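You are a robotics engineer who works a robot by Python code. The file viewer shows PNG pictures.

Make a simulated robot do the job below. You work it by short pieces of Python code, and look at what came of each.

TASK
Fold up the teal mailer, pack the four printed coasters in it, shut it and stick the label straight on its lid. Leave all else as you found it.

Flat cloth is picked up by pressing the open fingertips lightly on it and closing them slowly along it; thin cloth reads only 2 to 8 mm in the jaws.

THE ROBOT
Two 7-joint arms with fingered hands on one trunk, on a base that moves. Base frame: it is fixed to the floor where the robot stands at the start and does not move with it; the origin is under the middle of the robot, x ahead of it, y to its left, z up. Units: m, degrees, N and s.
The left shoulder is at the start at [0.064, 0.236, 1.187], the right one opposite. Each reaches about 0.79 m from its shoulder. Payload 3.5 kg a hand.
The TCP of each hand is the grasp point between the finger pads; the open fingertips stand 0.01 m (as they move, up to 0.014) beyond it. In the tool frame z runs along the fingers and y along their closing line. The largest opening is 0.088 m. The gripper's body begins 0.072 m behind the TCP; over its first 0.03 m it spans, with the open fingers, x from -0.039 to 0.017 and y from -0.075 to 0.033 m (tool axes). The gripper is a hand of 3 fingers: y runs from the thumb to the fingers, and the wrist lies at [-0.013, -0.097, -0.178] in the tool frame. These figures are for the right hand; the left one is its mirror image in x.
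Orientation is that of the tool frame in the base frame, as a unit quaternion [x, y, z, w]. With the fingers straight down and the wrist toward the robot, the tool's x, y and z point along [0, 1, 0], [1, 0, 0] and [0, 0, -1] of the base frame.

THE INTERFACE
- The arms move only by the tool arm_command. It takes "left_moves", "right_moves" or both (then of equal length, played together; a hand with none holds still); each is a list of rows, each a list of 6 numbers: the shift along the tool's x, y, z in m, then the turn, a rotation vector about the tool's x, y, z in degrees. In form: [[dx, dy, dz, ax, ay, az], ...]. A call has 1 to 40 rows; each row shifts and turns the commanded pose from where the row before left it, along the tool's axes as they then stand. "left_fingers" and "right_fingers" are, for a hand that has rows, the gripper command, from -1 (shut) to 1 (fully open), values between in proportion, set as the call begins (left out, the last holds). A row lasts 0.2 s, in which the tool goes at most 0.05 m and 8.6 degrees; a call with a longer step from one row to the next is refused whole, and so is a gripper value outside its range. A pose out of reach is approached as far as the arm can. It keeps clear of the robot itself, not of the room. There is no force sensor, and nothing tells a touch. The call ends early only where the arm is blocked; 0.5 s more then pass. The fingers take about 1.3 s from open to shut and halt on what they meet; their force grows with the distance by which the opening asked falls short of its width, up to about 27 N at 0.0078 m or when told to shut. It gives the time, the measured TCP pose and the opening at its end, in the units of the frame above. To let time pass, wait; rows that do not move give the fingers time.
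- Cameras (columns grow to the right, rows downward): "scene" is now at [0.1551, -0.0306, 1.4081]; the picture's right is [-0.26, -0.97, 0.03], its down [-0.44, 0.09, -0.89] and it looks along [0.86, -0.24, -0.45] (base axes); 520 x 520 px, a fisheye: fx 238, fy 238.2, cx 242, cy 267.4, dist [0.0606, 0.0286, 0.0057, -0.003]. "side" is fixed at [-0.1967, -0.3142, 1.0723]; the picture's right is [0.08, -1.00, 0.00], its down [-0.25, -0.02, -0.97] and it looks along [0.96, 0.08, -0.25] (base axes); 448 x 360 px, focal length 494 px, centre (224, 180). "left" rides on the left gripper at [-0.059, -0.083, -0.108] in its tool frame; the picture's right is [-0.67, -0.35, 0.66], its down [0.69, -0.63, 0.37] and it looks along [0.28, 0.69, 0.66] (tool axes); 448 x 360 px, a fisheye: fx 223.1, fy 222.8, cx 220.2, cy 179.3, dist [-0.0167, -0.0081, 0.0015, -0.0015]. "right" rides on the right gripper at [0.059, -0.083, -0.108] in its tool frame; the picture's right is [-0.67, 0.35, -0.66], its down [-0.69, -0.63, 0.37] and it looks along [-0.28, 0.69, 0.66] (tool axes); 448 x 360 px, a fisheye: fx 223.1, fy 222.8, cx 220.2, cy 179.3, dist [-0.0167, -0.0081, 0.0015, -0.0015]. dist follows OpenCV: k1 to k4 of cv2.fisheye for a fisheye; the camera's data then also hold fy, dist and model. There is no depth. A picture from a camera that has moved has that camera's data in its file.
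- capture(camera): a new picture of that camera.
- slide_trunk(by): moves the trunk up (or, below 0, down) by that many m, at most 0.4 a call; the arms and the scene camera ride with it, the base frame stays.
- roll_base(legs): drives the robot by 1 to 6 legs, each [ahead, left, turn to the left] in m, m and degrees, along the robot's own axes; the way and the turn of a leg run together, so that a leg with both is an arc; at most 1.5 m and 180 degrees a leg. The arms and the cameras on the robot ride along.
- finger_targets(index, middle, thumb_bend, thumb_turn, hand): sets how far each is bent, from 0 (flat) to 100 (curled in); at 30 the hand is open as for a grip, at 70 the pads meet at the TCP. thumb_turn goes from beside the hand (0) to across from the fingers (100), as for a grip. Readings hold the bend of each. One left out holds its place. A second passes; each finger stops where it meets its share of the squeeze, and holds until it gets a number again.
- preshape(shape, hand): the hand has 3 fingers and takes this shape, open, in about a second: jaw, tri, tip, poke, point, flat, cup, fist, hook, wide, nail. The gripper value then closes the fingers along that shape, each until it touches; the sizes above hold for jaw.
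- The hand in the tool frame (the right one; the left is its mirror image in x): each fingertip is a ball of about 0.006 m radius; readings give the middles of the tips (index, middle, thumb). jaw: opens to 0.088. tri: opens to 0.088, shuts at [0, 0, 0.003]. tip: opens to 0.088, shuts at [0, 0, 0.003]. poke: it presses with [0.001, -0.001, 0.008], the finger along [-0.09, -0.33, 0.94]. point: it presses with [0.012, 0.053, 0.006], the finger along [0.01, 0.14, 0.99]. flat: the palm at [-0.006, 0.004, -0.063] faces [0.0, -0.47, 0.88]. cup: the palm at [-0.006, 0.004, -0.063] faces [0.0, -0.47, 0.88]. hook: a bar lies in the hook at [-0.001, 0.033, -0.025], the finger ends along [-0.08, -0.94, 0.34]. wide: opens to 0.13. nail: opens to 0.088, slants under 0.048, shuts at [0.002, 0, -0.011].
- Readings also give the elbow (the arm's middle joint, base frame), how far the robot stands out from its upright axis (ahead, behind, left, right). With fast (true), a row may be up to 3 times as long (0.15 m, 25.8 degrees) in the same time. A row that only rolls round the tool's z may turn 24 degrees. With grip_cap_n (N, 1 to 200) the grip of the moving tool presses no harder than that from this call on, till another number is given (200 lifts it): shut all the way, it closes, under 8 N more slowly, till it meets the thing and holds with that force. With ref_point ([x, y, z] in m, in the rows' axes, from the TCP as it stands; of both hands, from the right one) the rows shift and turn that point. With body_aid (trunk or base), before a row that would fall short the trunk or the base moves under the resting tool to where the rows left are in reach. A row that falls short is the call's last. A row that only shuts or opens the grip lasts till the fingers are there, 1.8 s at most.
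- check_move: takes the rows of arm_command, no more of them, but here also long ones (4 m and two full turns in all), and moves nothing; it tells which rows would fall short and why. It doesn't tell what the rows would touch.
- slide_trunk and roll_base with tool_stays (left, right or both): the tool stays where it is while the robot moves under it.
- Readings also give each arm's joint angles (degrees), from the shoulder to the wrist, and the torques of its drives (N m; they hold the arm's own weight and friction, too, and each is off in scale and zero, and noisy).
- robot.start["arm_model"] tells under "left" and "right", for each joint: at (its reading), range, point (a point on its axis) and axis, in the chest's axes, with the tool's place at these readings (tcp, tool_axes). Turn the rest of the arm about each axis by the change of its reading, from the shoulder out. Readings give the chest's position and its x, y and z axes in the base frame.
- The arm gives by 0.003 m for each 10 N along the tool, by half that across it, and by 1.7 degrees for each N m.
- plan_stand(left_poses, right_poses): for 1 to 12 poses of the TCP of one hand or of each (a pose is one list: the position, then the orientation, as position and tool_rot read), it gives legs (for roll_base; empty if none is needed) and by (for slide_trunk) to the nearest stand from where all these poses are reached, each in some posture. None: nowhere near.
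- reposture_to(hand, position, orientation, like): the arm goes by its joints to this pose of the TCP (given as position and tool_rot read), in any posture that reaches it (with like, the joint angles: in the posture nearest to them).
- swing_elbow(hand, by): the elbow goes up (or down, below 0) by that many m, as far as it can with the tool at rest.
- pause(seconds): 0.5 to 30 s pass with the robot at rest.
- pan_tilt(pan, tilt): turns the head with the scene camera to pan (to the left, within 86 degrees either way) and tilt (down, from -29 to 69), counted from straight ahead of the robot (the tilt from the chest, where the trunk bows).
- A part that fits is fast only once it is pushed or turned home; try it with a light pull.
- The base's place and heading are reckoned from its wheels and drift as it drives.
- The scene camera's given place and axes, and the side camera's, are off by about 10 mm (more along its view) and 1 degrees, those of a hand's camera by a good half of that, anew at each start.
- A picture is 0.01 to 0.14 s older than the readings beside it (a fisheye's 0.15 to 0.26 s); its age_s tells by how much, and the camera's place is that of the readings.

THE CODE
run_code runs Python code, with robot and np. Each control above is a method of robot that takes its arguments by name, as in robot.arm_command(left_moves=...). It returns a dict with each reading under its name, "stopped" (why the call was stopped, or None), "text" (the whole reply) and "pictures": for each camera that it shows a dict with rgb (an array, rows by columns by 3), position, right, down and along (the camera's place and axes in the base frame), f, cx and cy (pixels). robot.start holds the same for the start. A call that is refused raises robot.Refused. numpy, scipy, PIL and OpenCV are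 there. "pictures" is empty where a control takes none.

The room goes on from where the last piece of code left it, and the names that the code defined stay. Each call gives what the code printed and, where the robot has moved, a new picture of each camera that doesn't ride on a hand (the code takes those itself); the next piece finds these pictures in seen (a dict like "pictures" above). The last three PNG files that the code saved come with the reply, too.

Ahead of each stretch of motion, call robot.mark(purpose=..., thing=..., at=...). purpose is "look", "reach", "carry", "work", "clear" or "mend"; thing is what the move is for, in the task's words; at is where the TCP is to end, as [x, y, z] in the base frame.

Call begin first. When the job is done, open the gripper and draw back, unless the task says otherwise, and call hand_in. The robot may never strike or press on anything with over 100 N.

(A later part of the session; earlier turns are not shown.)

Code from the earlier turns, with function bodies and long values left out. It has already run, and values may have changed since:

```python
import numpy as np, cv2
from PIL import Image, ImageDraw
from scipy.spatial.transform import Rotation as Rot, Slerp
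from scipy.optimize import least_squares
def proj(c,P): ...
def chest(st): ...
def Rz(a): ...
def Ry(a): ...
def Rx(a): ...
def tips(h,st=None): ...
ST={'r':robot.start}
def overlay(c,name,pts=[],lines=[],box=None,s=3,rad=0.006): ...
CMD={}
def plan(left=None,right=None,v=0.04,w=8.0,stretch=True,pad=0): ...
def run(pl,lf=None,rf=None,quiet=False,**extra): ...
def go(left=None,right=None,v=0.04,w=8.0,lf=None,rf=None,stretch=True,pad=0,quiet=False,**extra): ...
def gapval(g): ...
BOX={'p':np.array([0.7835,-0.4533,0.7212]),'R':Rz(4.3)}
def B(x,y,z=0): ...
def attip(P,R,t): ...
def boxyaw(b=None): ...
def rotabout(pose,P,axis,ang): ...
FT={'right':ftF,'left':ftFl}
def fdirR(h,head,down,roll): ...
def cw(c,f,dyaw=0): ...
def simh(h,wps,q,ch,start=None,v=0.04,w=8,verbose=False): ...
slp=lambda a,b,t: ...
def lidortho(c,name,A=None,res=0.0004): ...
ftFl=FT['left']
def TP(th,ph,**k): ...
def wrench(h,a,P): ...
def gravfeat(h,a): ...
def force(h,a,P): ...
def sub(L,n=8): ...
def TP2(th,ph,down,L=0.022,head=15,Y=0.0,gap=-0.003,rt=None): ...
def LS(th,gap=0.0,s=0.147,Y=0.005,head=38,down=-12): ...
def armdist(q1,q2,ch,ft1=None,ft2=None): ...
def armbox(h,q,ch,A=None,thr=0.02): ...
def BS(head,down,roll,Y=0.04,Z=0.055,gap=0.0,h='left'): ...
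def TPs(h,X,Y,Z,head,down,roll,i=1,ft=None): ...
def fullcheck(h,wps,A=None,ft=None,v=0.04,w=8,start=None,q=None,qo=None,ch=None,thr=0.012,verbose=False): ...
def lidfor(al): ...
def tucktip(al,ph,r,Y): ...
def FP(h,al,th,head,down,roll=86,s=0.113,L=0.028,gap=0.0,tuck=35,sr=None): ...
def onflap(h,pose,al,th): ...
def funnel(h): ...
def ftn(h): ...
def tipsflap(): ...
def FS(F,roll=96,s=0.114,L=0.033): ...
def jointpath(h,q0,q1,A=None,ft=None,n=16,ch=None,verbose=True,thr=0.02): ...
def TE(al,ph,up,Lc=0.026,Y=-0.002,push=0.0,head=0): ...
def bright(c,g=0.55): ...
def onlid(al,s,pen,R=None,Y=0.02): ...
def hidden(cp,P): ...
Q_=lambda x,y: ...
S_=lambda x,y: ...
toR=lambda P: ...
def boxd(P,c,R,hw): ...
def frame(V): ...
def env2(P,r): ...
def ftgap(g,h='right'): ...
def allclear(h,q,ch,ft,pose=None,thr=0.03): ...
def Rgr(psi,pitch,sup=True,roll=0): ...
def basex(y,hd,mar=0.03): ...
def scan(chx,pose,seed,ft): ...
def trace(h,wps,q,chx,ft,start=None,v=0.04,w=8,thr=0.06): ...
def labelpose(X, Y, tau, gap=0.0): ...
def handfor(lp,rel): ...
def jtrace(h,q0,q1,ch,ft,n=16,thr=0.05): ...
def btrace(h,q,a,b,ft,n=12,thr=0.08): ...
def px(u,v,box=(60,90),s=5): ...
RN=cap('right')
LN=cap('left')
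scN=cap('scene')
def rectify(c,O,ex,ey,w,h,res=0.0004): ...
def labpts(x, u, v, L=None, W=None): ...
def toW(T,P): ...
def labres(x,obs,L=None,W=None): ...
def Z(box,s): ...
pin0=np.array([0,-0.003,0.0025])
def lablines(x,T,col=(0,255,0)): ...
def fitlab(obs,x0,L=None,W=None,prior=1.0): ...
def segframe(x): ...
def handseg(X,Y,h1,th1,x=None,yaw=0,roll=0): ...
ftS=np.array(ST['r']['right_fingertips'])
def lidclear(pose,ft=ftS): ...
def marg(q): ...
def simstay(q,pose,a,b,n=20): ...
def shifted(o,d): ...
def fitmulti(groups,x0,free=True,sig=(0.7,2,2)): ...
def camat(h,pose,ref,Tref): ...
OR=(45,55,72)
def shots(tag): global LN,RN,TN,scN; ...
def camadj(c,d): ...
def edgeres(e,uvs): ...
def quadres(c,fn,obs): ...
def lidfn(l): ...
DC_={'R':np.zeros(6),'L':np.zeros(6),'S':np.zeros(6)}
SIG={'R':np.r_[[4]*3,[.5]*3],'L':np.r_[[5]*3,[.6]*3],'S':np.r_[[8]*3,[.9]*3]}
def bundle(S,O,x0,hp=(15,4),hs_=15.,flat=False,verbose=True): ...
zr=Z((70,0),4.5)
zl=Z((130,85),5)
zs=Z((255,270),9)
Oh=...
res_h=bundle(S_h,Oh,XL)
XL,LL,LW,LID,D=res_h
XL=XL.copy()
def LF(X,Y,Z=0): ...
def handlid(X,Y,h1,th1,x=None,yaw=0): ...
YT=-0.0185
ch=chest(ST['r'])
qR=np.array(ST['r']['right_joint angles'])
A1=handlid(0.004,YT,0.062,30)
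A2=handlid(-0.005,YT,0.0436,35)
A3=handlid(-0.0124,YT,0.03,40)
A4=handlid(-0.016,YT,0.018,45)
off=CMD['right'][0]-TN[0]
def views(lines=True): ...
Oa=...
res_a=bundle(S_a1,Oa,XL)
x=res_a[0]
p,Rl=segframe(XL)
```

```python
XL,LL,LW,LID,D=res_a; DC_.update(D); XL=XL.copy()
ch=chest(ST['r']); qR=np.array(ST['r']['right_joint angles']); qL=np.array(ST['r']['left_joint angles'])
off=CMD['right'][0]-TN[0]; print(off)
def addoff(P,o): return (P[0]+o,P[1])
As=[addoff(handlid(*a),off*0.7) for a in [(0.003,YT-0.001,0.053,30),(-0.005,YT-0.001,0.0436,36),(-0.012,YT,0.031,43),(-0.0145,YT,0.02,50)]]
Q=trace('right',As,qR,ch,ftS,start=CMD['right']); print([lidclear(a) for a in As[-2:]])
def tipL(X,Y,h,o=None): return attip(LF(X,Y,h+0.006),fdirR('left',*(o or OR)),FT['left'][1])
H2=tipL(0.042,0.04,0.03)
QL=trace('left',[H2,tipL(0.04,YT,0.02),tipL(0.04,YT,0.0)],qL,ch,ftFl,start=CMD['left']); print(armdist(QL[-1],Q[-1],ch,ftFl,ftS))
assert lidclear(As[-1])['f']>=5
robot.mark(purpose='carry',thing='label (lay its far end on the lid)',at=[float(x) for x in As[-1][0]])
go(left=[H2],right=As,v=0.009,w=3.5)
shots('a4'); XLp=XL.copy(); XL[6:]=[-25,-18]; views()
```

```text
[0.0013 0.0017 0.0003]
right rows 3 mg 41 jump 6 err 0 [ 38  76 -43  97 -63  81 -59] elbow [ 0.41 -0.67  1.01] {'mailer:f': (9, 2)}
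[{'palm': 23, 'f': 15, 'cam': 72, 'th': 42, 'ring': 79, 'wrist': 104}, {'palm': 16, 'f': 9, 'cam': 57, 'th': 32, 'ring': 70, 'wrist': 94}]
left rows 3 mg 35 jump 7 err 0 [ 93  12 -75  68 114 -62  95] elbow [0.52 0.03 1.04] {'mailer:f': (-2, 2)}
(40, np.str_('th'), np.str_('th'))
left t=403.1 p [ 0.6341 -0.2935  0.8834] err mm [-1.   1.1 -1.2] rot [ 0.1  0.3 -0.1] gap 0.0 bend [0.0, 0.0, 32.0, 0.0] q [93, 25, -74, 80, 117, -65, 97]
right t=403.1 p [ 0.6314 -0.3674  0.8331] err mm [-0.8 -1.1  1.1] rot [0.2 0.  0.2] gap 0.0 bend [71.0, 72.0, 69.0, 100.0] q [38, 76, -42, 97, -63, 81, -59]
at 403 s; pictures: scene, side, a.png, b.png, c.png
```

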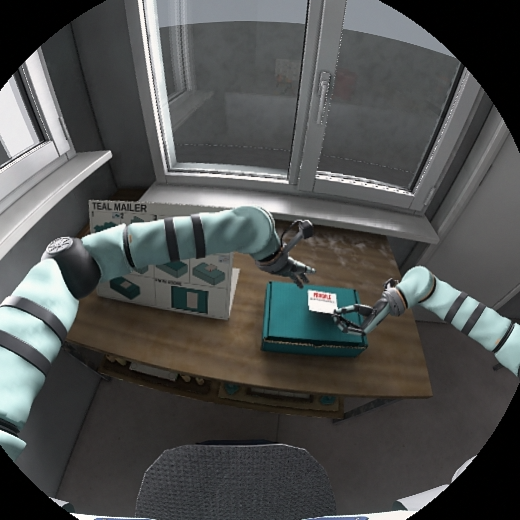

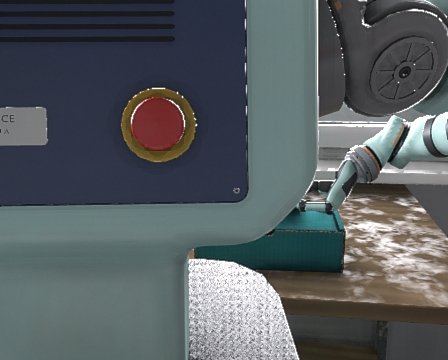

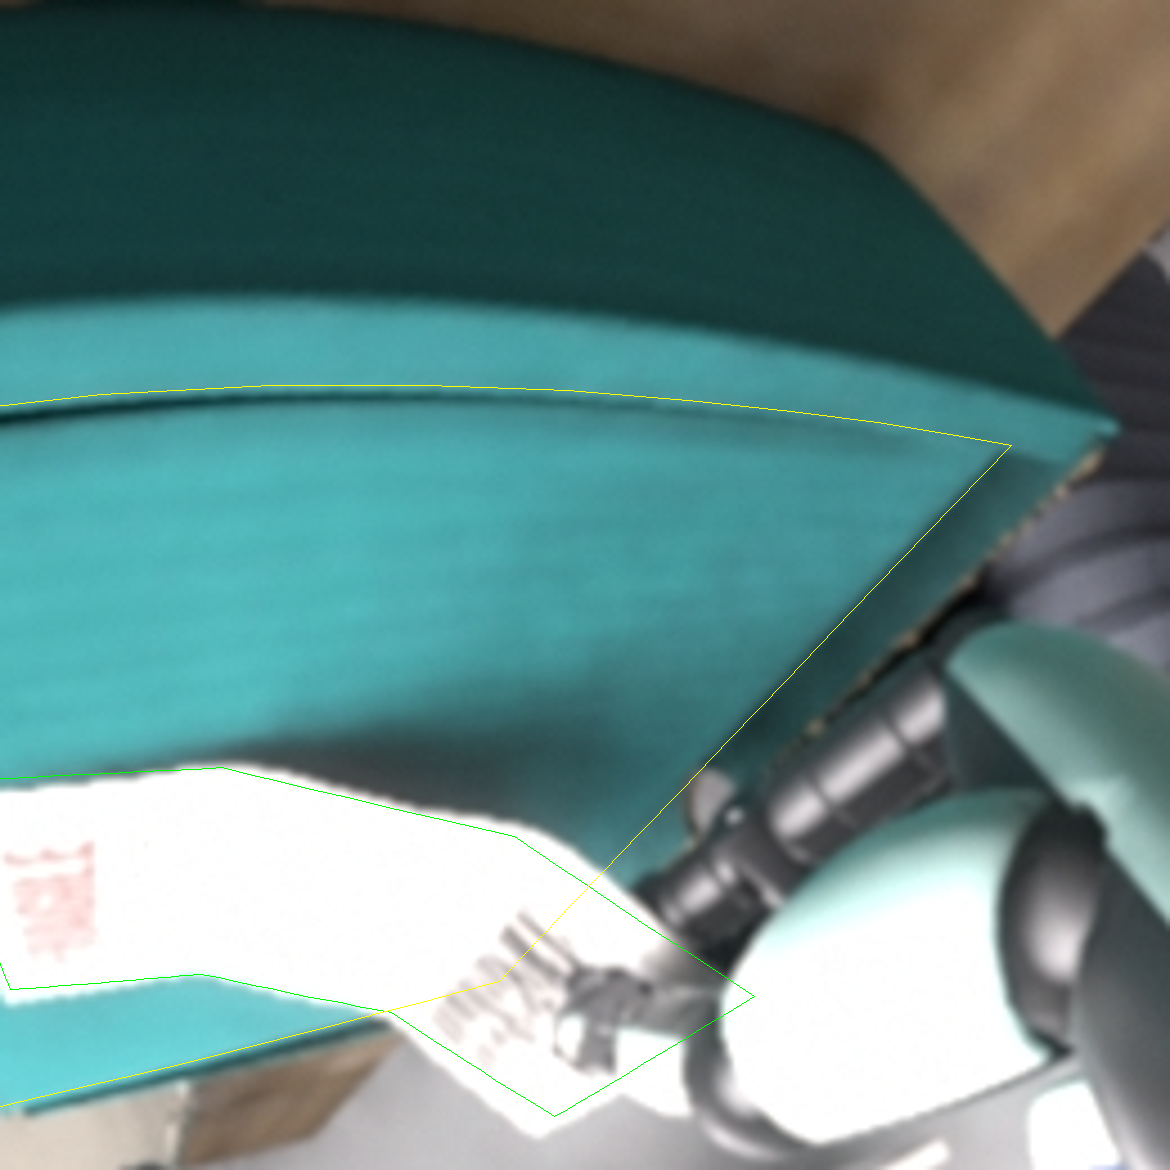

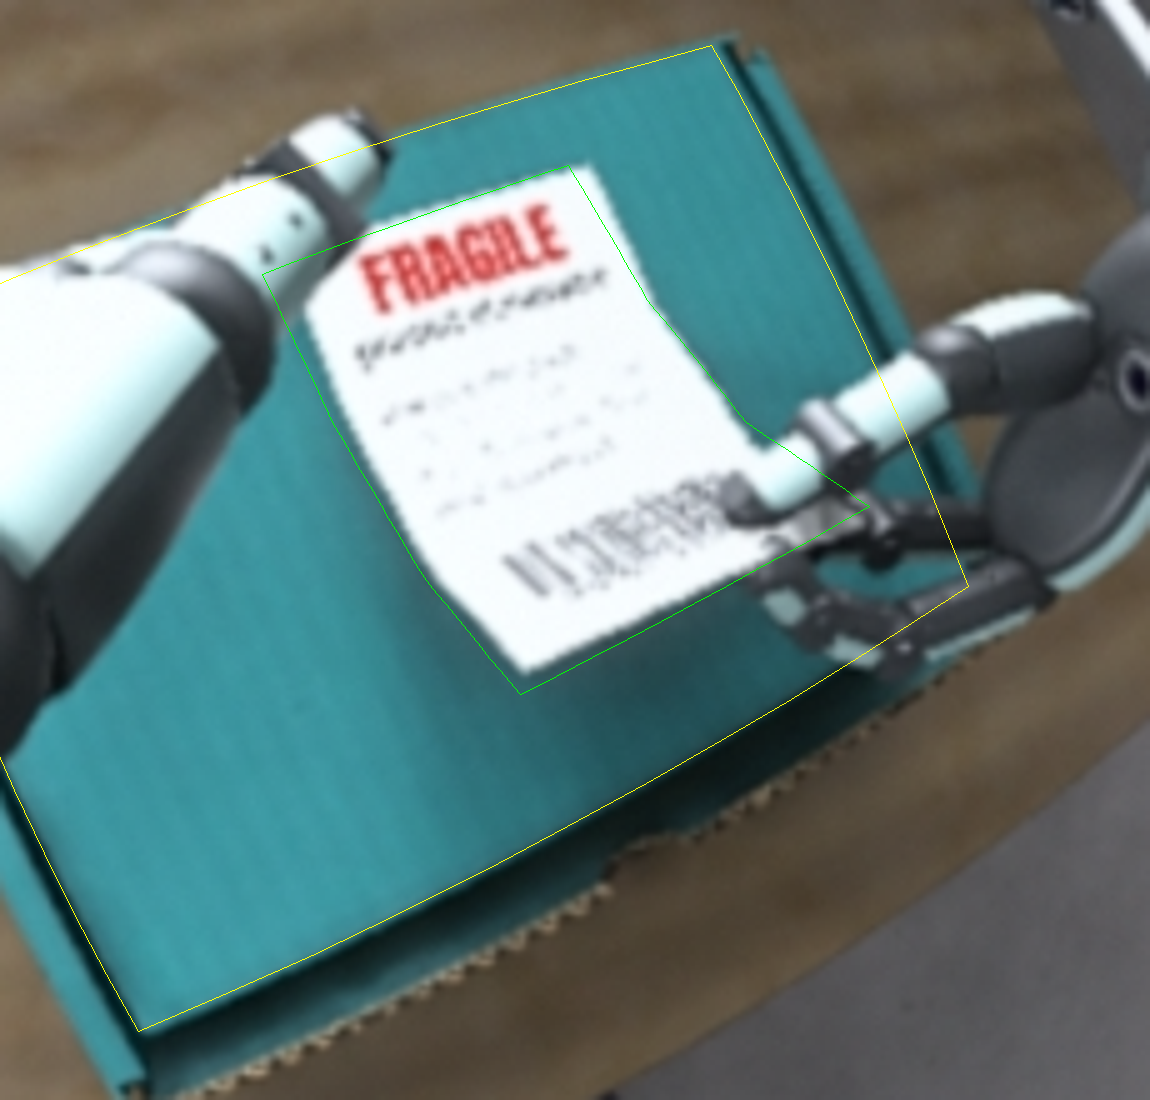

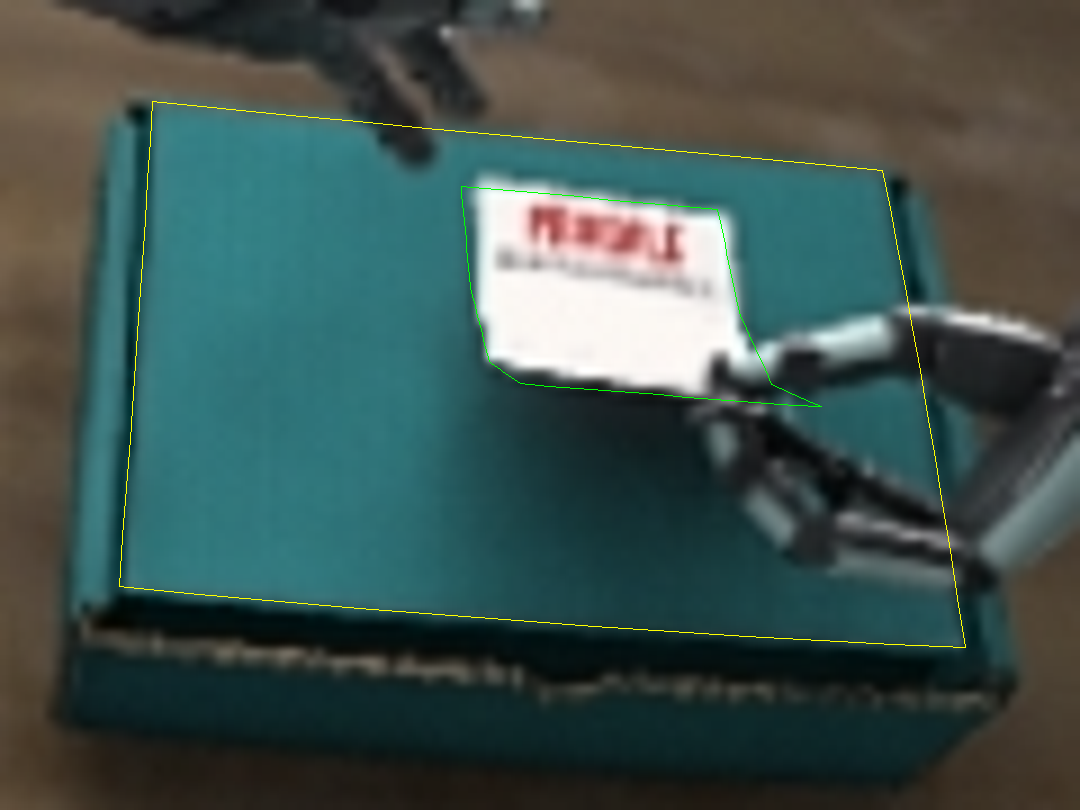

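```python
overlay(RN,'a.png',[],[],box=(10,70,330,270),s=3.75); overlay(LN,'b.png',[],[],box=(130,85,360,305),s=5)
def topview(c,name=None,res=0.00025,h=0.0):
    Rl=Rz(LID[3])@Ry(LID[4]); im=rectify(c,LF(0.1,0.135,h),-Rl[:,1],-Rl[:,0],0.27,0.2,res)
    im=Image.fromarray(im); d=ImageDraw.Draw(im)
    for X in np.arange(-0.08,0.081,0.02): d.line([(0,(0.1-X)/res),(0.27/res,(0.1-X)/res)],fill=(255,255,0) if abs(X)<1e-6 else (120,120,0))
    for Y in np.arange(-0.12,0.121,0.02): d.line([((0.135-Y)/res,0),((0.135-Y)/res,0.2/res)],fill=(255,255,0) if abs(Y)<1e-6 else (120,120,0))
    if name: im.save(name)
    return im
topview(camadj(LN,DC_['L']),'c.png')
```

```text
at 403 s; pictures: a.png, b.png, c.png
```

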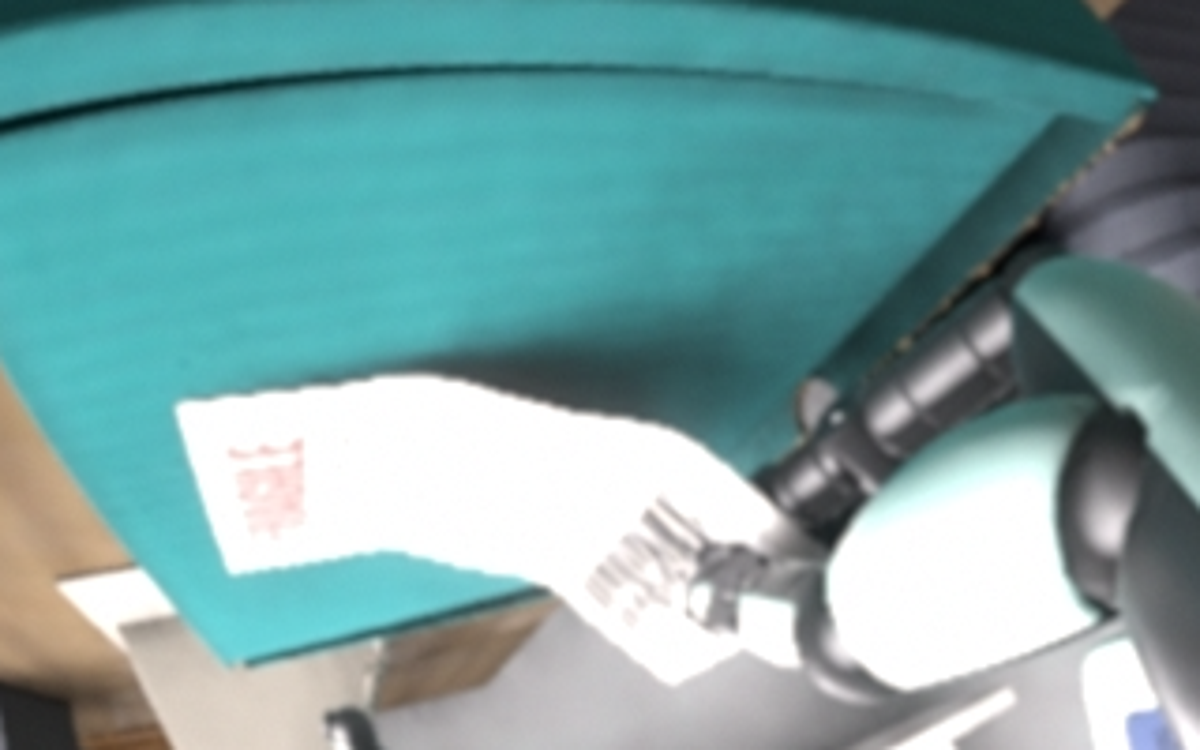

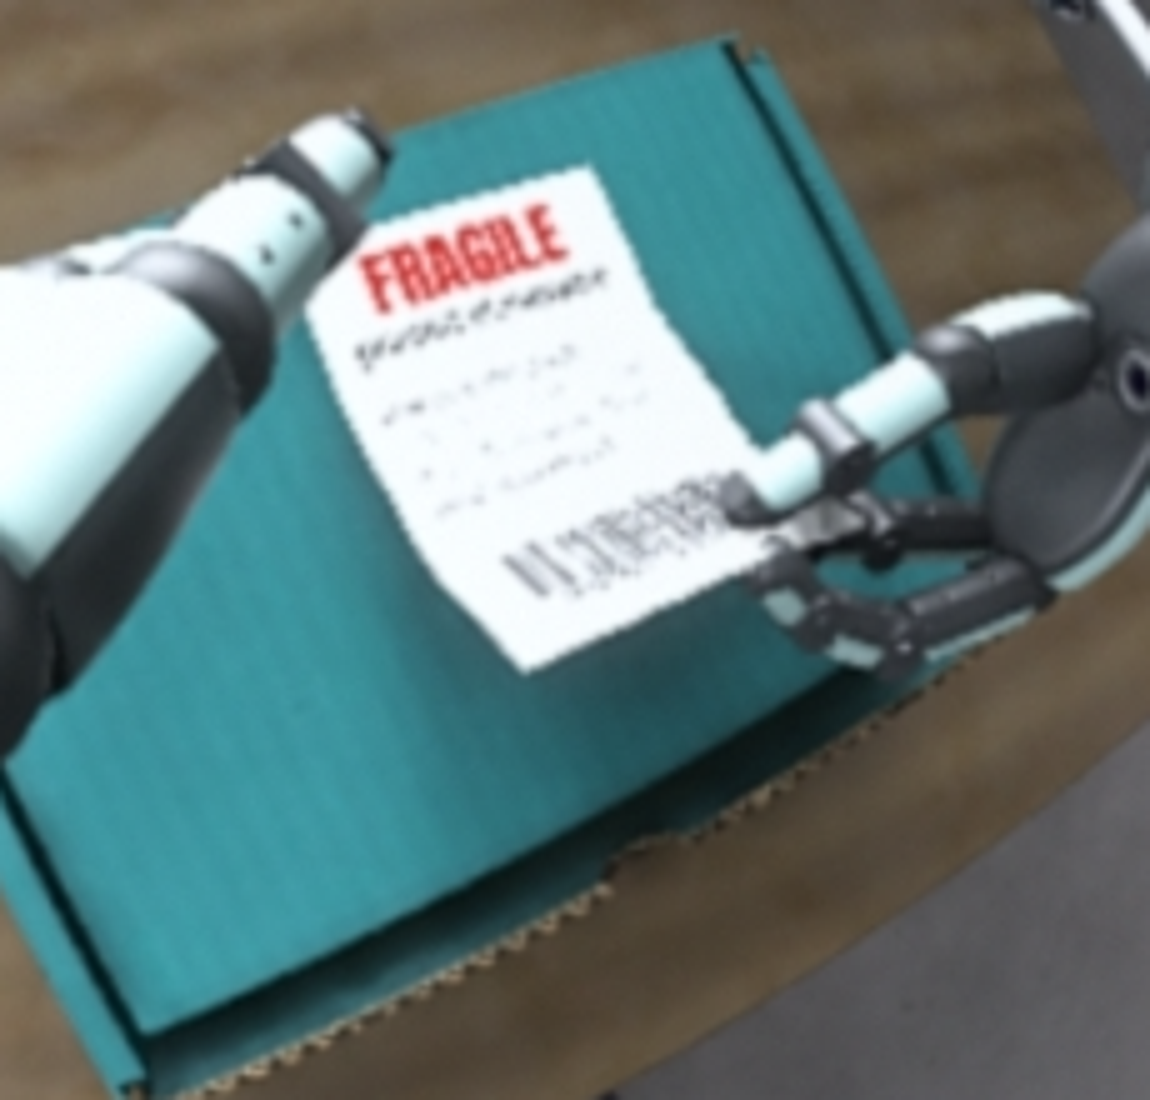

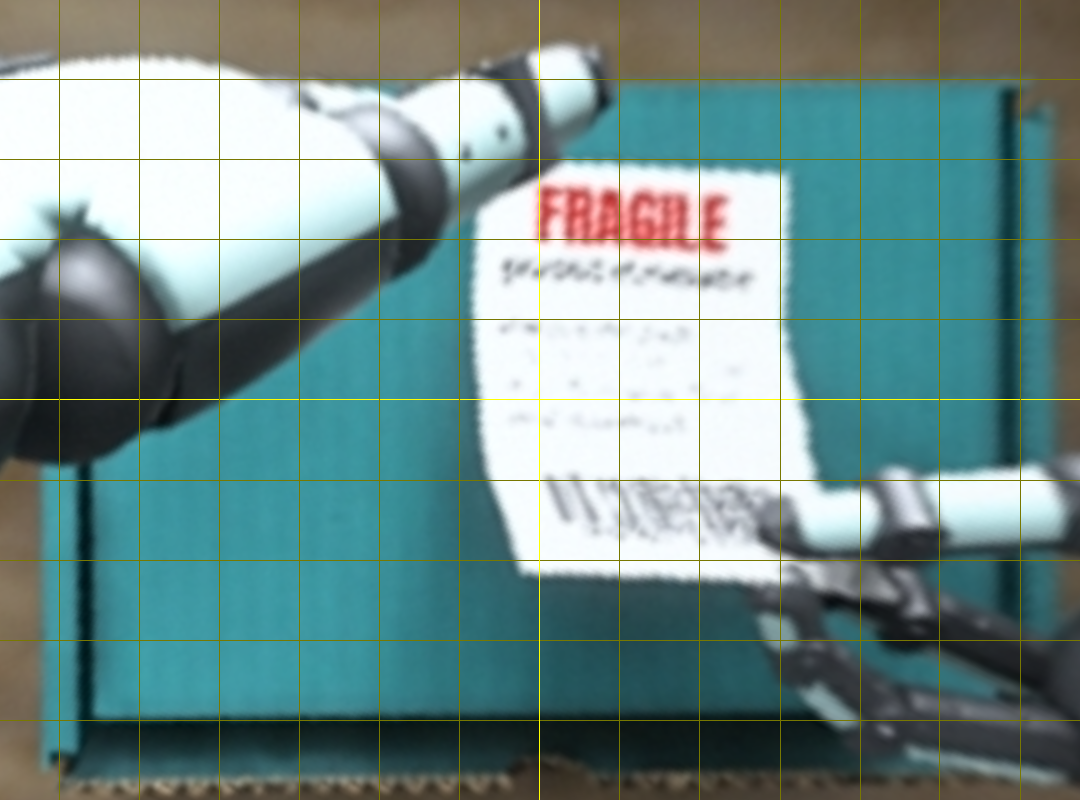

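```python
zr2=Z((10,70),3.75)
Ob={'R':([((1,0),zr2((175,403))),((1,1),zr2((229,576))),((0,1),zr2((675,688))),('L',zr2((300,563),(370,552),(450,563),(520,578),(580,617),(630,657))),('R',zr2((260,391),(350,378),(480,385),(560,404),(630,415),(710,450),(760,490))),('N',zr2((730,657))),('F',zr2((200,490)))],
         [((1,1),zr2((225,665))),('F',zr2((5,358),(70,472),(150,580))),('R',zr2((10,133),(200,95),(450,72),(700,76))),('N',zr2((1000,168),(900,275),(830,352))),('L',zr2((300,651),(450,612)))]),
    'L':([((1,0),zl((590,163))),((0,1),zl((527,674))),('L',zl((310,325),(345,410),(395,505),(480,625))),('R',zl((625,240),(700,365),(745,432))),('N',zl((620,628),(720,578))),('F',zl((380,221),(480,191)))],
         [((0,1),zl((145,1035))),((1,0),zl((720,42))),('F',zl((400,132),(550,85),(670,52))),('N',zl((350,940),(550,835),(750,725))),('L',zl((15,780),(80,910))),('R',zl((790,170),(870,330),(925,455)))]),
    'S':([((1,1),zs((476,178))),((1,0),zs((731,209))),('L',zs((478,290))),('R',zs((738,300)))],Oh['S'][1])}
res_b=bundle(S_a4,Ob,XL,hp=(-25,-20),hs_=40.)
x=res_b[0]; p,Rl=segframe(x); print('tips in label frame',((np.array([[0.005,0.004,0.003],[-0.009,0.003,0.003],[0,-0.008,0.003]])-x[:3])@Rl*1e3).round())
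```

```text
label [-0.0112 -0.0059 -0.02  ] [ -1.8   8.5   0.8 -36.3 -21.6] size 0.118 0.0773 lid [ 0.666  -0.3304  0.7959 -1.6653 -0.9208  0.0292  0.1558  0.2252] cost 12.6
R [ 0.7  1.6 -3.1  0.   0.3  0.2] 
   lab [ 0.1 -0.7 -0.4  0.7 -0.   0.1  0.9  0.7 -0.  -0.7 -2.  -1.3 -0.3  0.3 -0.6 -0.8  0.4  2.5  3.5 -0.1 -0.2] 
   lid [-0.2  0.8 -0.2  0.6  0.1 -0.1  0.3  0.3 -0.8  0.4  0.3 -0.  -0.4 -0.4]
L [-0.7  2.2 -2.2 -0.  -0.   0.2] 
   lab [ 0.2  0.  -0.3 -0.6 -0.2  0.   0.3  0.  -0.5  0.  -0.4  0.1  0.8 -0.   0.3] 
   lid [ 0.2 -0.4 -0.4 -0.4 -0.1  0.1  0.1  0.   0.5 -0.3  0.1  0.3  0.1  0.3  0.1]
S [-1.2 -2.2 -1.5 -0.1 -0.   0.3] 
   lab [-0.  -0.1 -0.1  0.7  0.2  0. ] 
   lid [ 0.1 -0.2  0.1 -0.3  0.2 -0.1  0.1  0.   0.3  0.1 -0.3]
in lid frame FL FR BR BL h1R h1L h2R h2L (mm)
 [[-36, 22, 54], [-40, -55, 52], [56, -59, 2], [60, 18, 3], [-20, -56, 18], [-16, 21, 20], [16, -57, 3], [20, 20, 4]] yaw -3.1 roll 1.1 slopes [np.float64(59.0), np.float64(23.0), np.float64(2.0)]
tips in label frame [[22. 19. -6.]
 [ 8. 22. -7.]
 [15. 20.  5.]]
at 403 s; pictures: none, as the robot has not moved
```

```python
XL=res_b[0].copy(); LL,LW=0.116,0.077; LID=res_b[3]; DC_.update(res_b[4])
P=rotabout(CMD['right'],LF(0.03,-0.019),[0,0,1],3.1)
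robot.mark(purpose='work',thing='label (square it to the lid before pressing)',at=[float(x) for x in P[0]])
go(right=[P],v=0.003,w=1.1)
shots('a5')
overlay(RN,'a.png',[],[],box=(10,70,330,270),s=3.75); topview(camadj(LN,DC_['L']),'c.png')
```

```text
right t=404.1 p [ 0.6328 -0.3714  0.8348] err mm [-0.3 -1.7  2.8] rot [-0.  -0.2  0.4] gap 0.0 bend [71.0, 71.0, 69.0, 100.0] q [40, 76, -44, 94, -65, 86, -63]
at 404 s; pictures: scene, side, a.png, c.png
```

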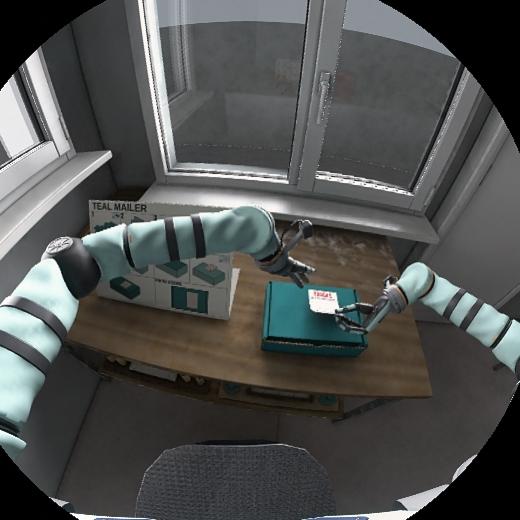

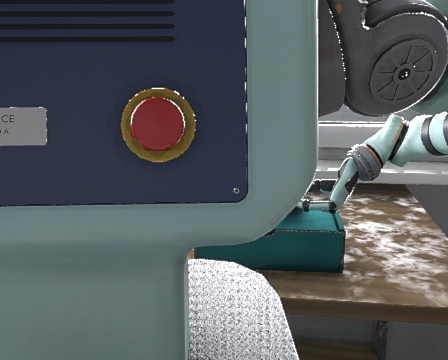

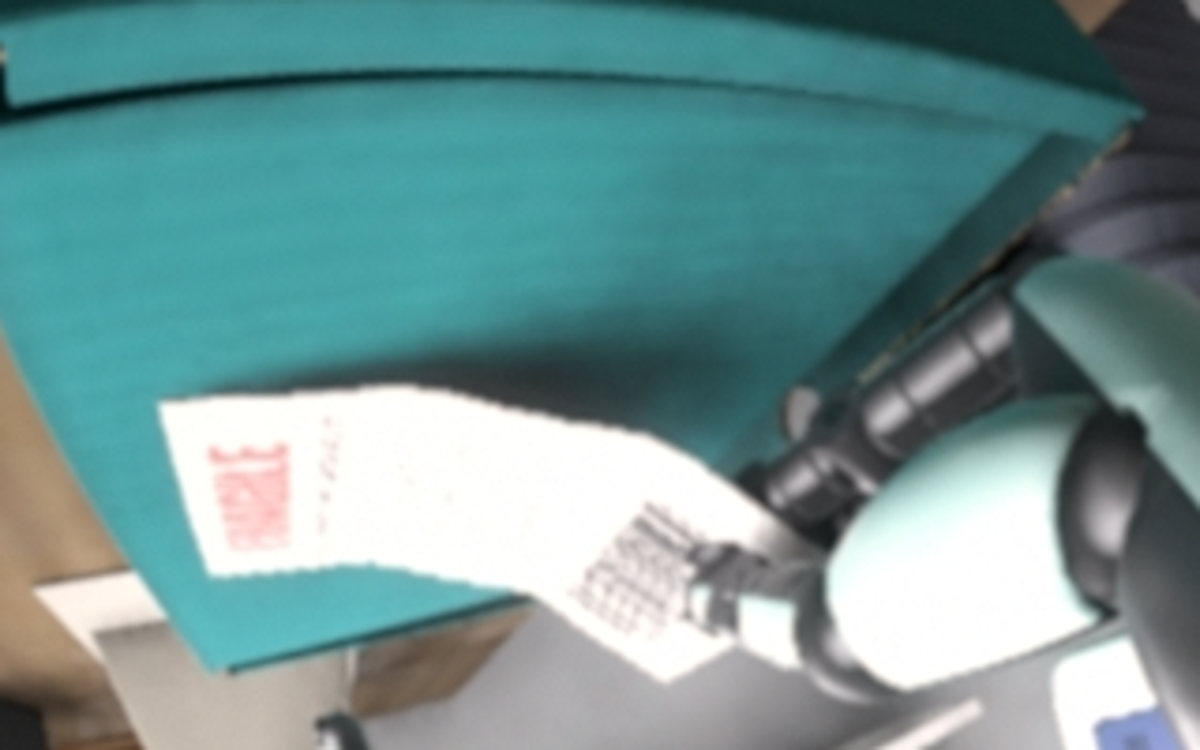

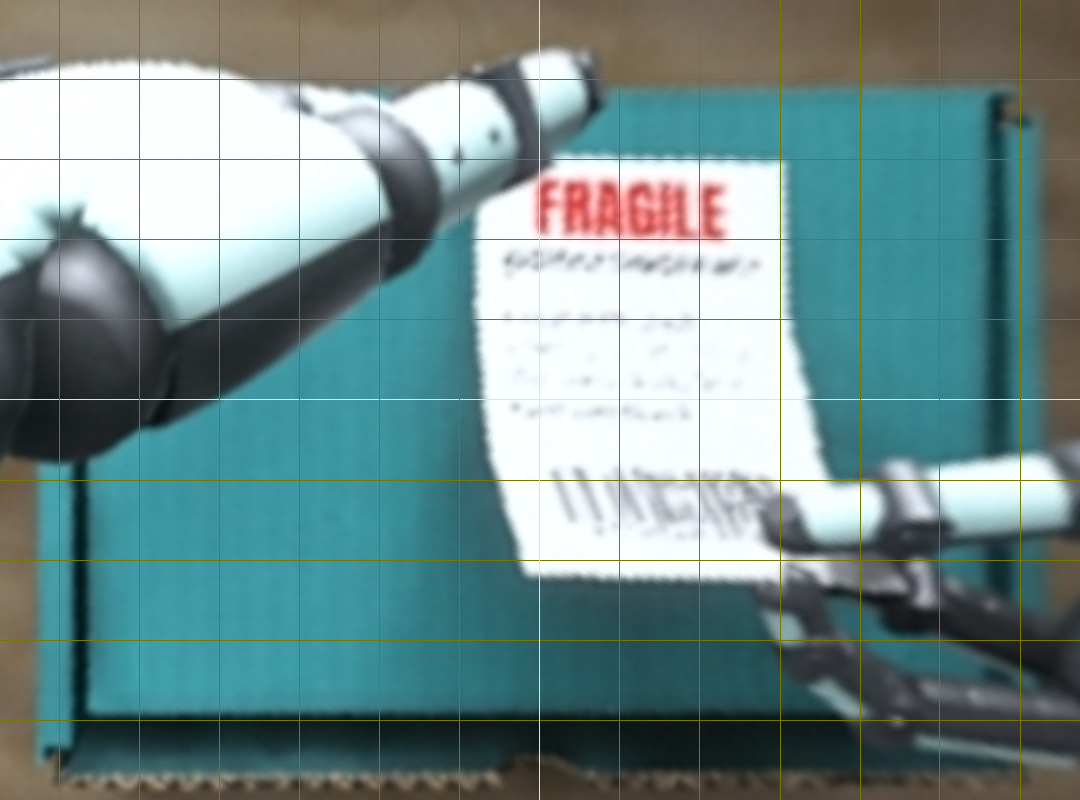

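```python
P=rotabout(CMD['right'],LF(-0.01,-0.02),[0,0,1],1.3); P=(P[0]+Rz(LID[3])@np.array([-0.001,0.0015,-0.001]),P[1])
a=tipL(0.041,-0.019,0.02); b=tipL(0.041,-0.02,-0.004)
pl=plan(left=[a],right=[P],v=0.02,w=1); n1=len(pl['left'])
Ls=list(pl['left'])+[tipL(0.041,-0.02,h) for h in (0.012,0.006,0.002,-0.001,-0.004)]; Rs=list(pl['right'])+[P]*5
print(n1,len(Ls))
tq0=np.array(ST['r']['left_joint torques'])
robot.mark(purpose='work',thing='label (press its far end onto the lid)',at=[float(x) for x in b[0]])
run({'left':Ls,'right':Rs})
print(np.array(ST['r']['left_joint torques'])-tq0, ST['r']['left_fingertips'])
shots('p1')
overlay(RN,'a.png',tips('left'),[],box=(10,70,330,270),s=3.75); topview(camadj(LN,DC_['L']),'c.png'); overlay(scN,'b.png',[],[],box=(255,250,385,360),s=8)
```

```text
4 9
left t=406.4 p [ 0.6324 -0.3533  0.8526] err mm [-0.5  1.8  1.2] rot [-0.1 -0.3  0. ] gap 0.0 bend [0.0, 1.0, 32.0, 0.0] q [93, 12, -75, 68, 113, -62, 96]
right t=406.4 p [ 0.6332 -0.3694  0.8329] err mm [ 0.6 -0.7  1.9] rot [0.1 0.1 0. ] gap 0.0 bend [71.0, 71.0, 69.0, 100.0] q [41, 75, -44, 94, -65, 87, -64]
[-1.67 -0.29 -2.32  0.11 -0.22 -0.2   0.1 ] [[-0.0098, 0.082, -0.0224], [0.0068, 0.0889, -0.0158], [-0.0346, 0.0487, -0.0402]]
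at 406 s; pictures: scene, side, a.png, c.png, b.png
```

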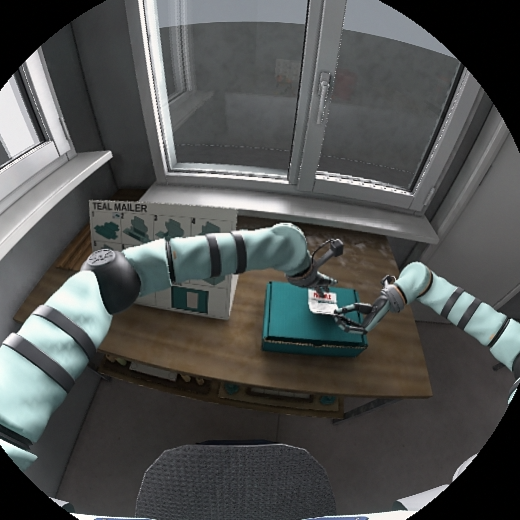

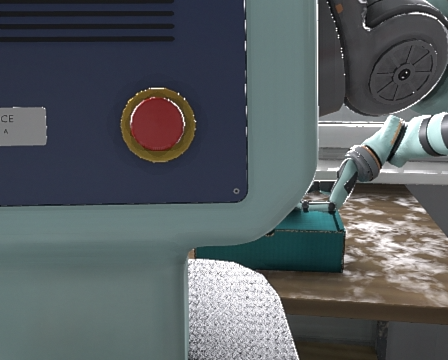

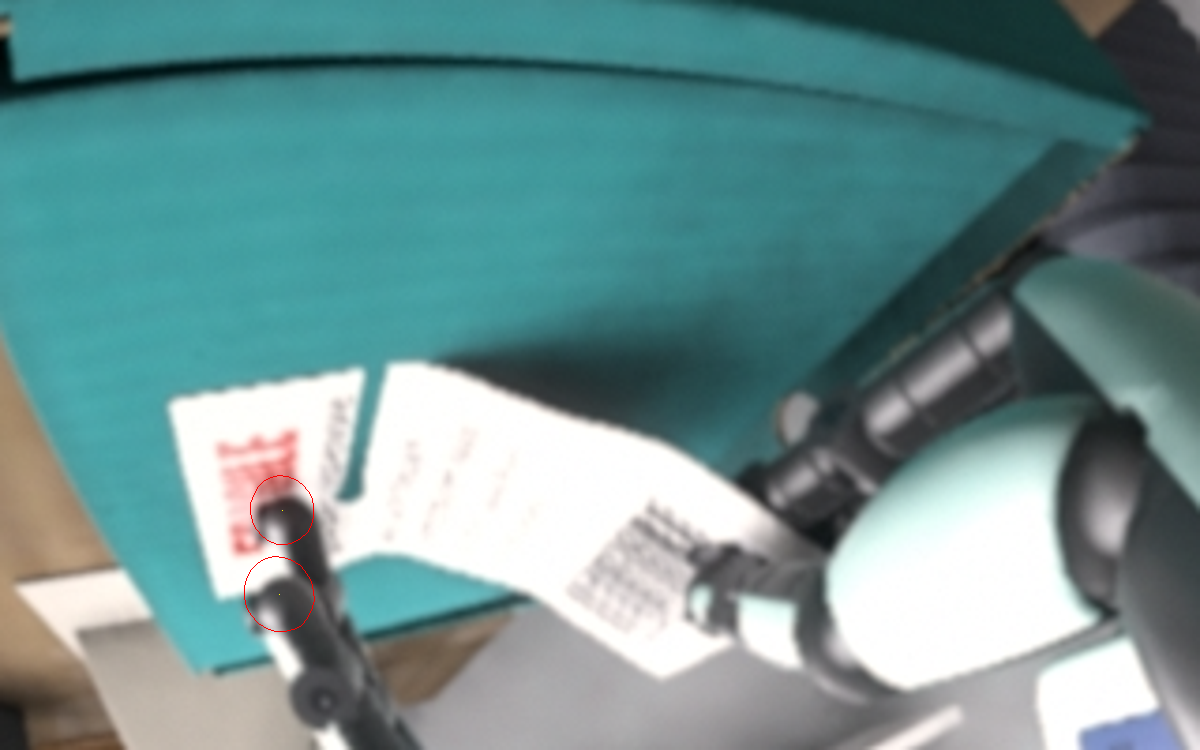

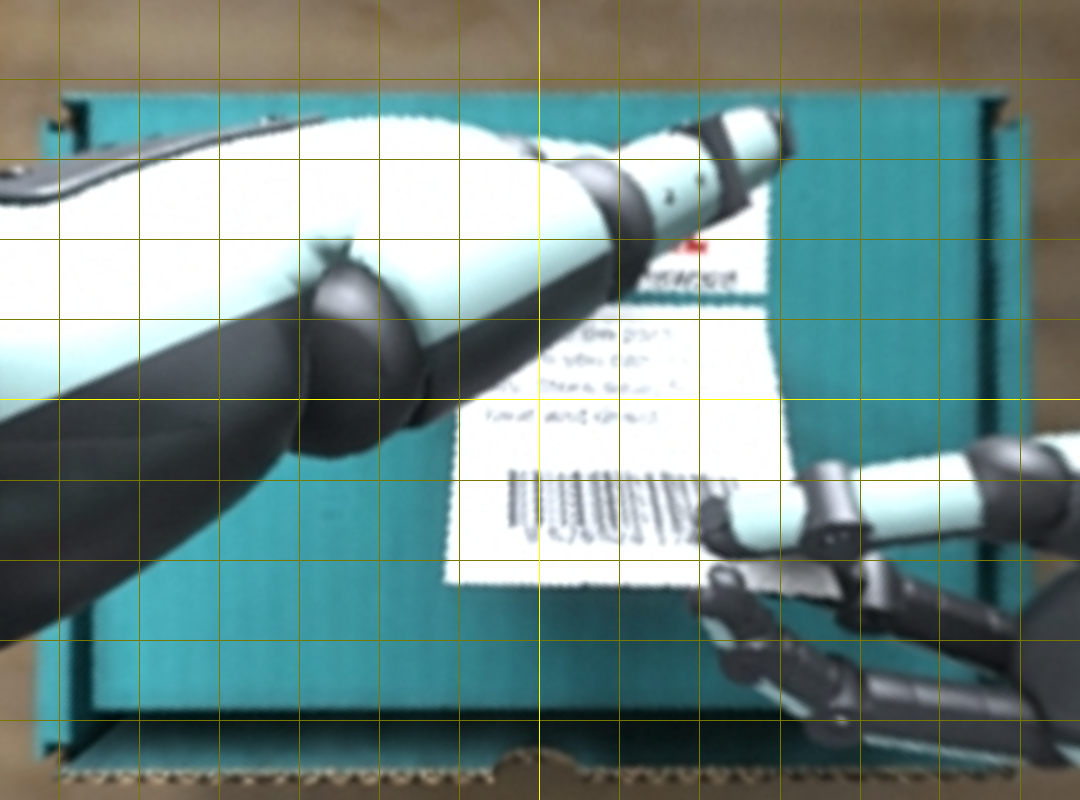

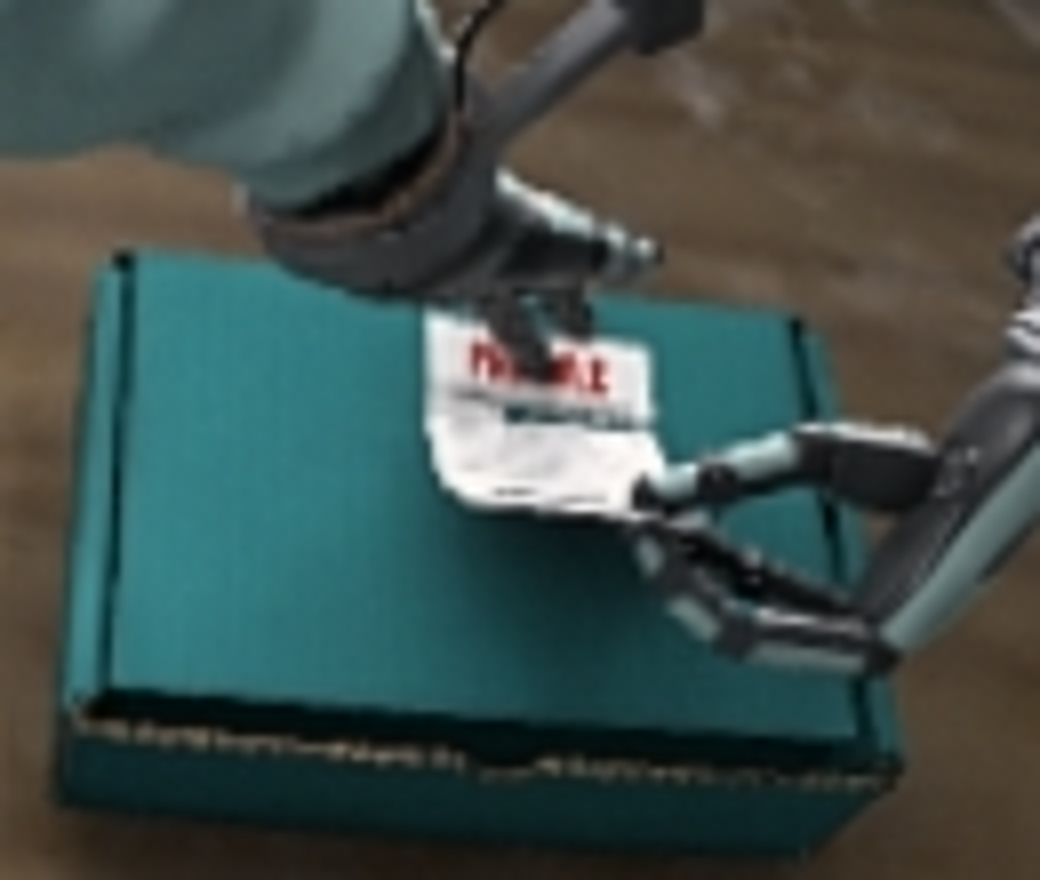

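```python
ch=chest(ST['r']); qR=np.array(ST['r']['right_joint angles'])
P=CMD['right']; Rl=Rz(LID[3])
Ws=[P,(P[0]+Rl@[-0.002,-0.008,0.001],P[1]),(P[0]+Rl@[-0.004,-0.02,0.003],P[1]),(P[0]+Rl@[-0.006,-0.036,0.006],P[1]),(P[0]+Rl@[-0.008,-0.056,0.013],P[1]),(P[0]+Rl@[-0.01,-0.08,0.025],P[1]),(P[0]+Rl@[-0.012,-0.10,0.038],P[1])]
print([lidclear(w,ftgap(0.016))['f'] for w in Ws]); trace('right',Ws[1:],qR,ch,ftgap(0.016),start=P)
Lp=tipL(0.041,-0.02,-0.006)
robot.mark(purpose='clear',thing='label (let go of its near end, far end pinned)',at=[float(x) for x in Ws[-1][0]])
run({'right':[P],'left':[Lp]},rf=gapval(0.016))
run({'right':Ws[1:],'left':[Lp]*6})
print(ST['r']['left_fingertips'],np.array(ST['r']['left_joint torques'])-tq0)
shots('p2')
overlay(RN,'a.png',tips('left'),[],s=2.5); topview(camadj(LN,DC_['L']),'c.png'); overlay(scN,'b.png',[],[],box=(255,250,385,360),s=8)
```

```text
[4, 5, 7, 10, 17, 33, 51]
right rows 3 mg 52 jump 7 err 0 [ 36  87 -42  88 -62 102 -81] elbow [ 0.39 -0.69  1.06] {'mailer:f': (10, 0)}
right t=407.2 p [ 0.6327 -0.3697  0.833 ] err mm [ 0.1 -1.   2. ] rot [0.1 0.1 0. ] gap 0.001 bend [70.0, 70.0, 66.0, 100.0] q [41, 75, -44, 94, -65, 88, -64]
left t=407.2 p [ 0.6331 -0.3543  0.8522] err mm [0.1 0.8 2.8] rot [-0.1 -0.8  0.2] gap 0.0 bend [0.0, 1.0, 32.0, 0.0] q [93, 12, -75, 68, 112, -61, 96]
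right t=409.9 p [ 0.6155 -0.4681  0.8701] err mm [-2.2  0.2  1.1] rot [0.1 0.1 0. ] gap 0.0177 bend [63.0, 63.0, 61.0, 100.0] q [36, 88, -41, 89, -62, 102, -80]
left t=409.9 p [ 0.6336 -0.3564  0.8532] err mm [ 0.6 -1.3  3.8] rot [-0.2 -1.1 -0.3] gap 0.0 bend [0.0, 1.0, 32.0, 0.0] q [93, 12, -75, 68, 112, -61, 95]
[[-0.0098, 0.082, -0.0224], [0.0087, 0.089, -0.0163], [-0.0346, 0.0487, -0.0402]] [-4.06  0.09 -4.23 -1.07 -0.24 -1.26  0.4 ]
at 410 s; pictures: scene, side, a.png, c.png, b.png
```

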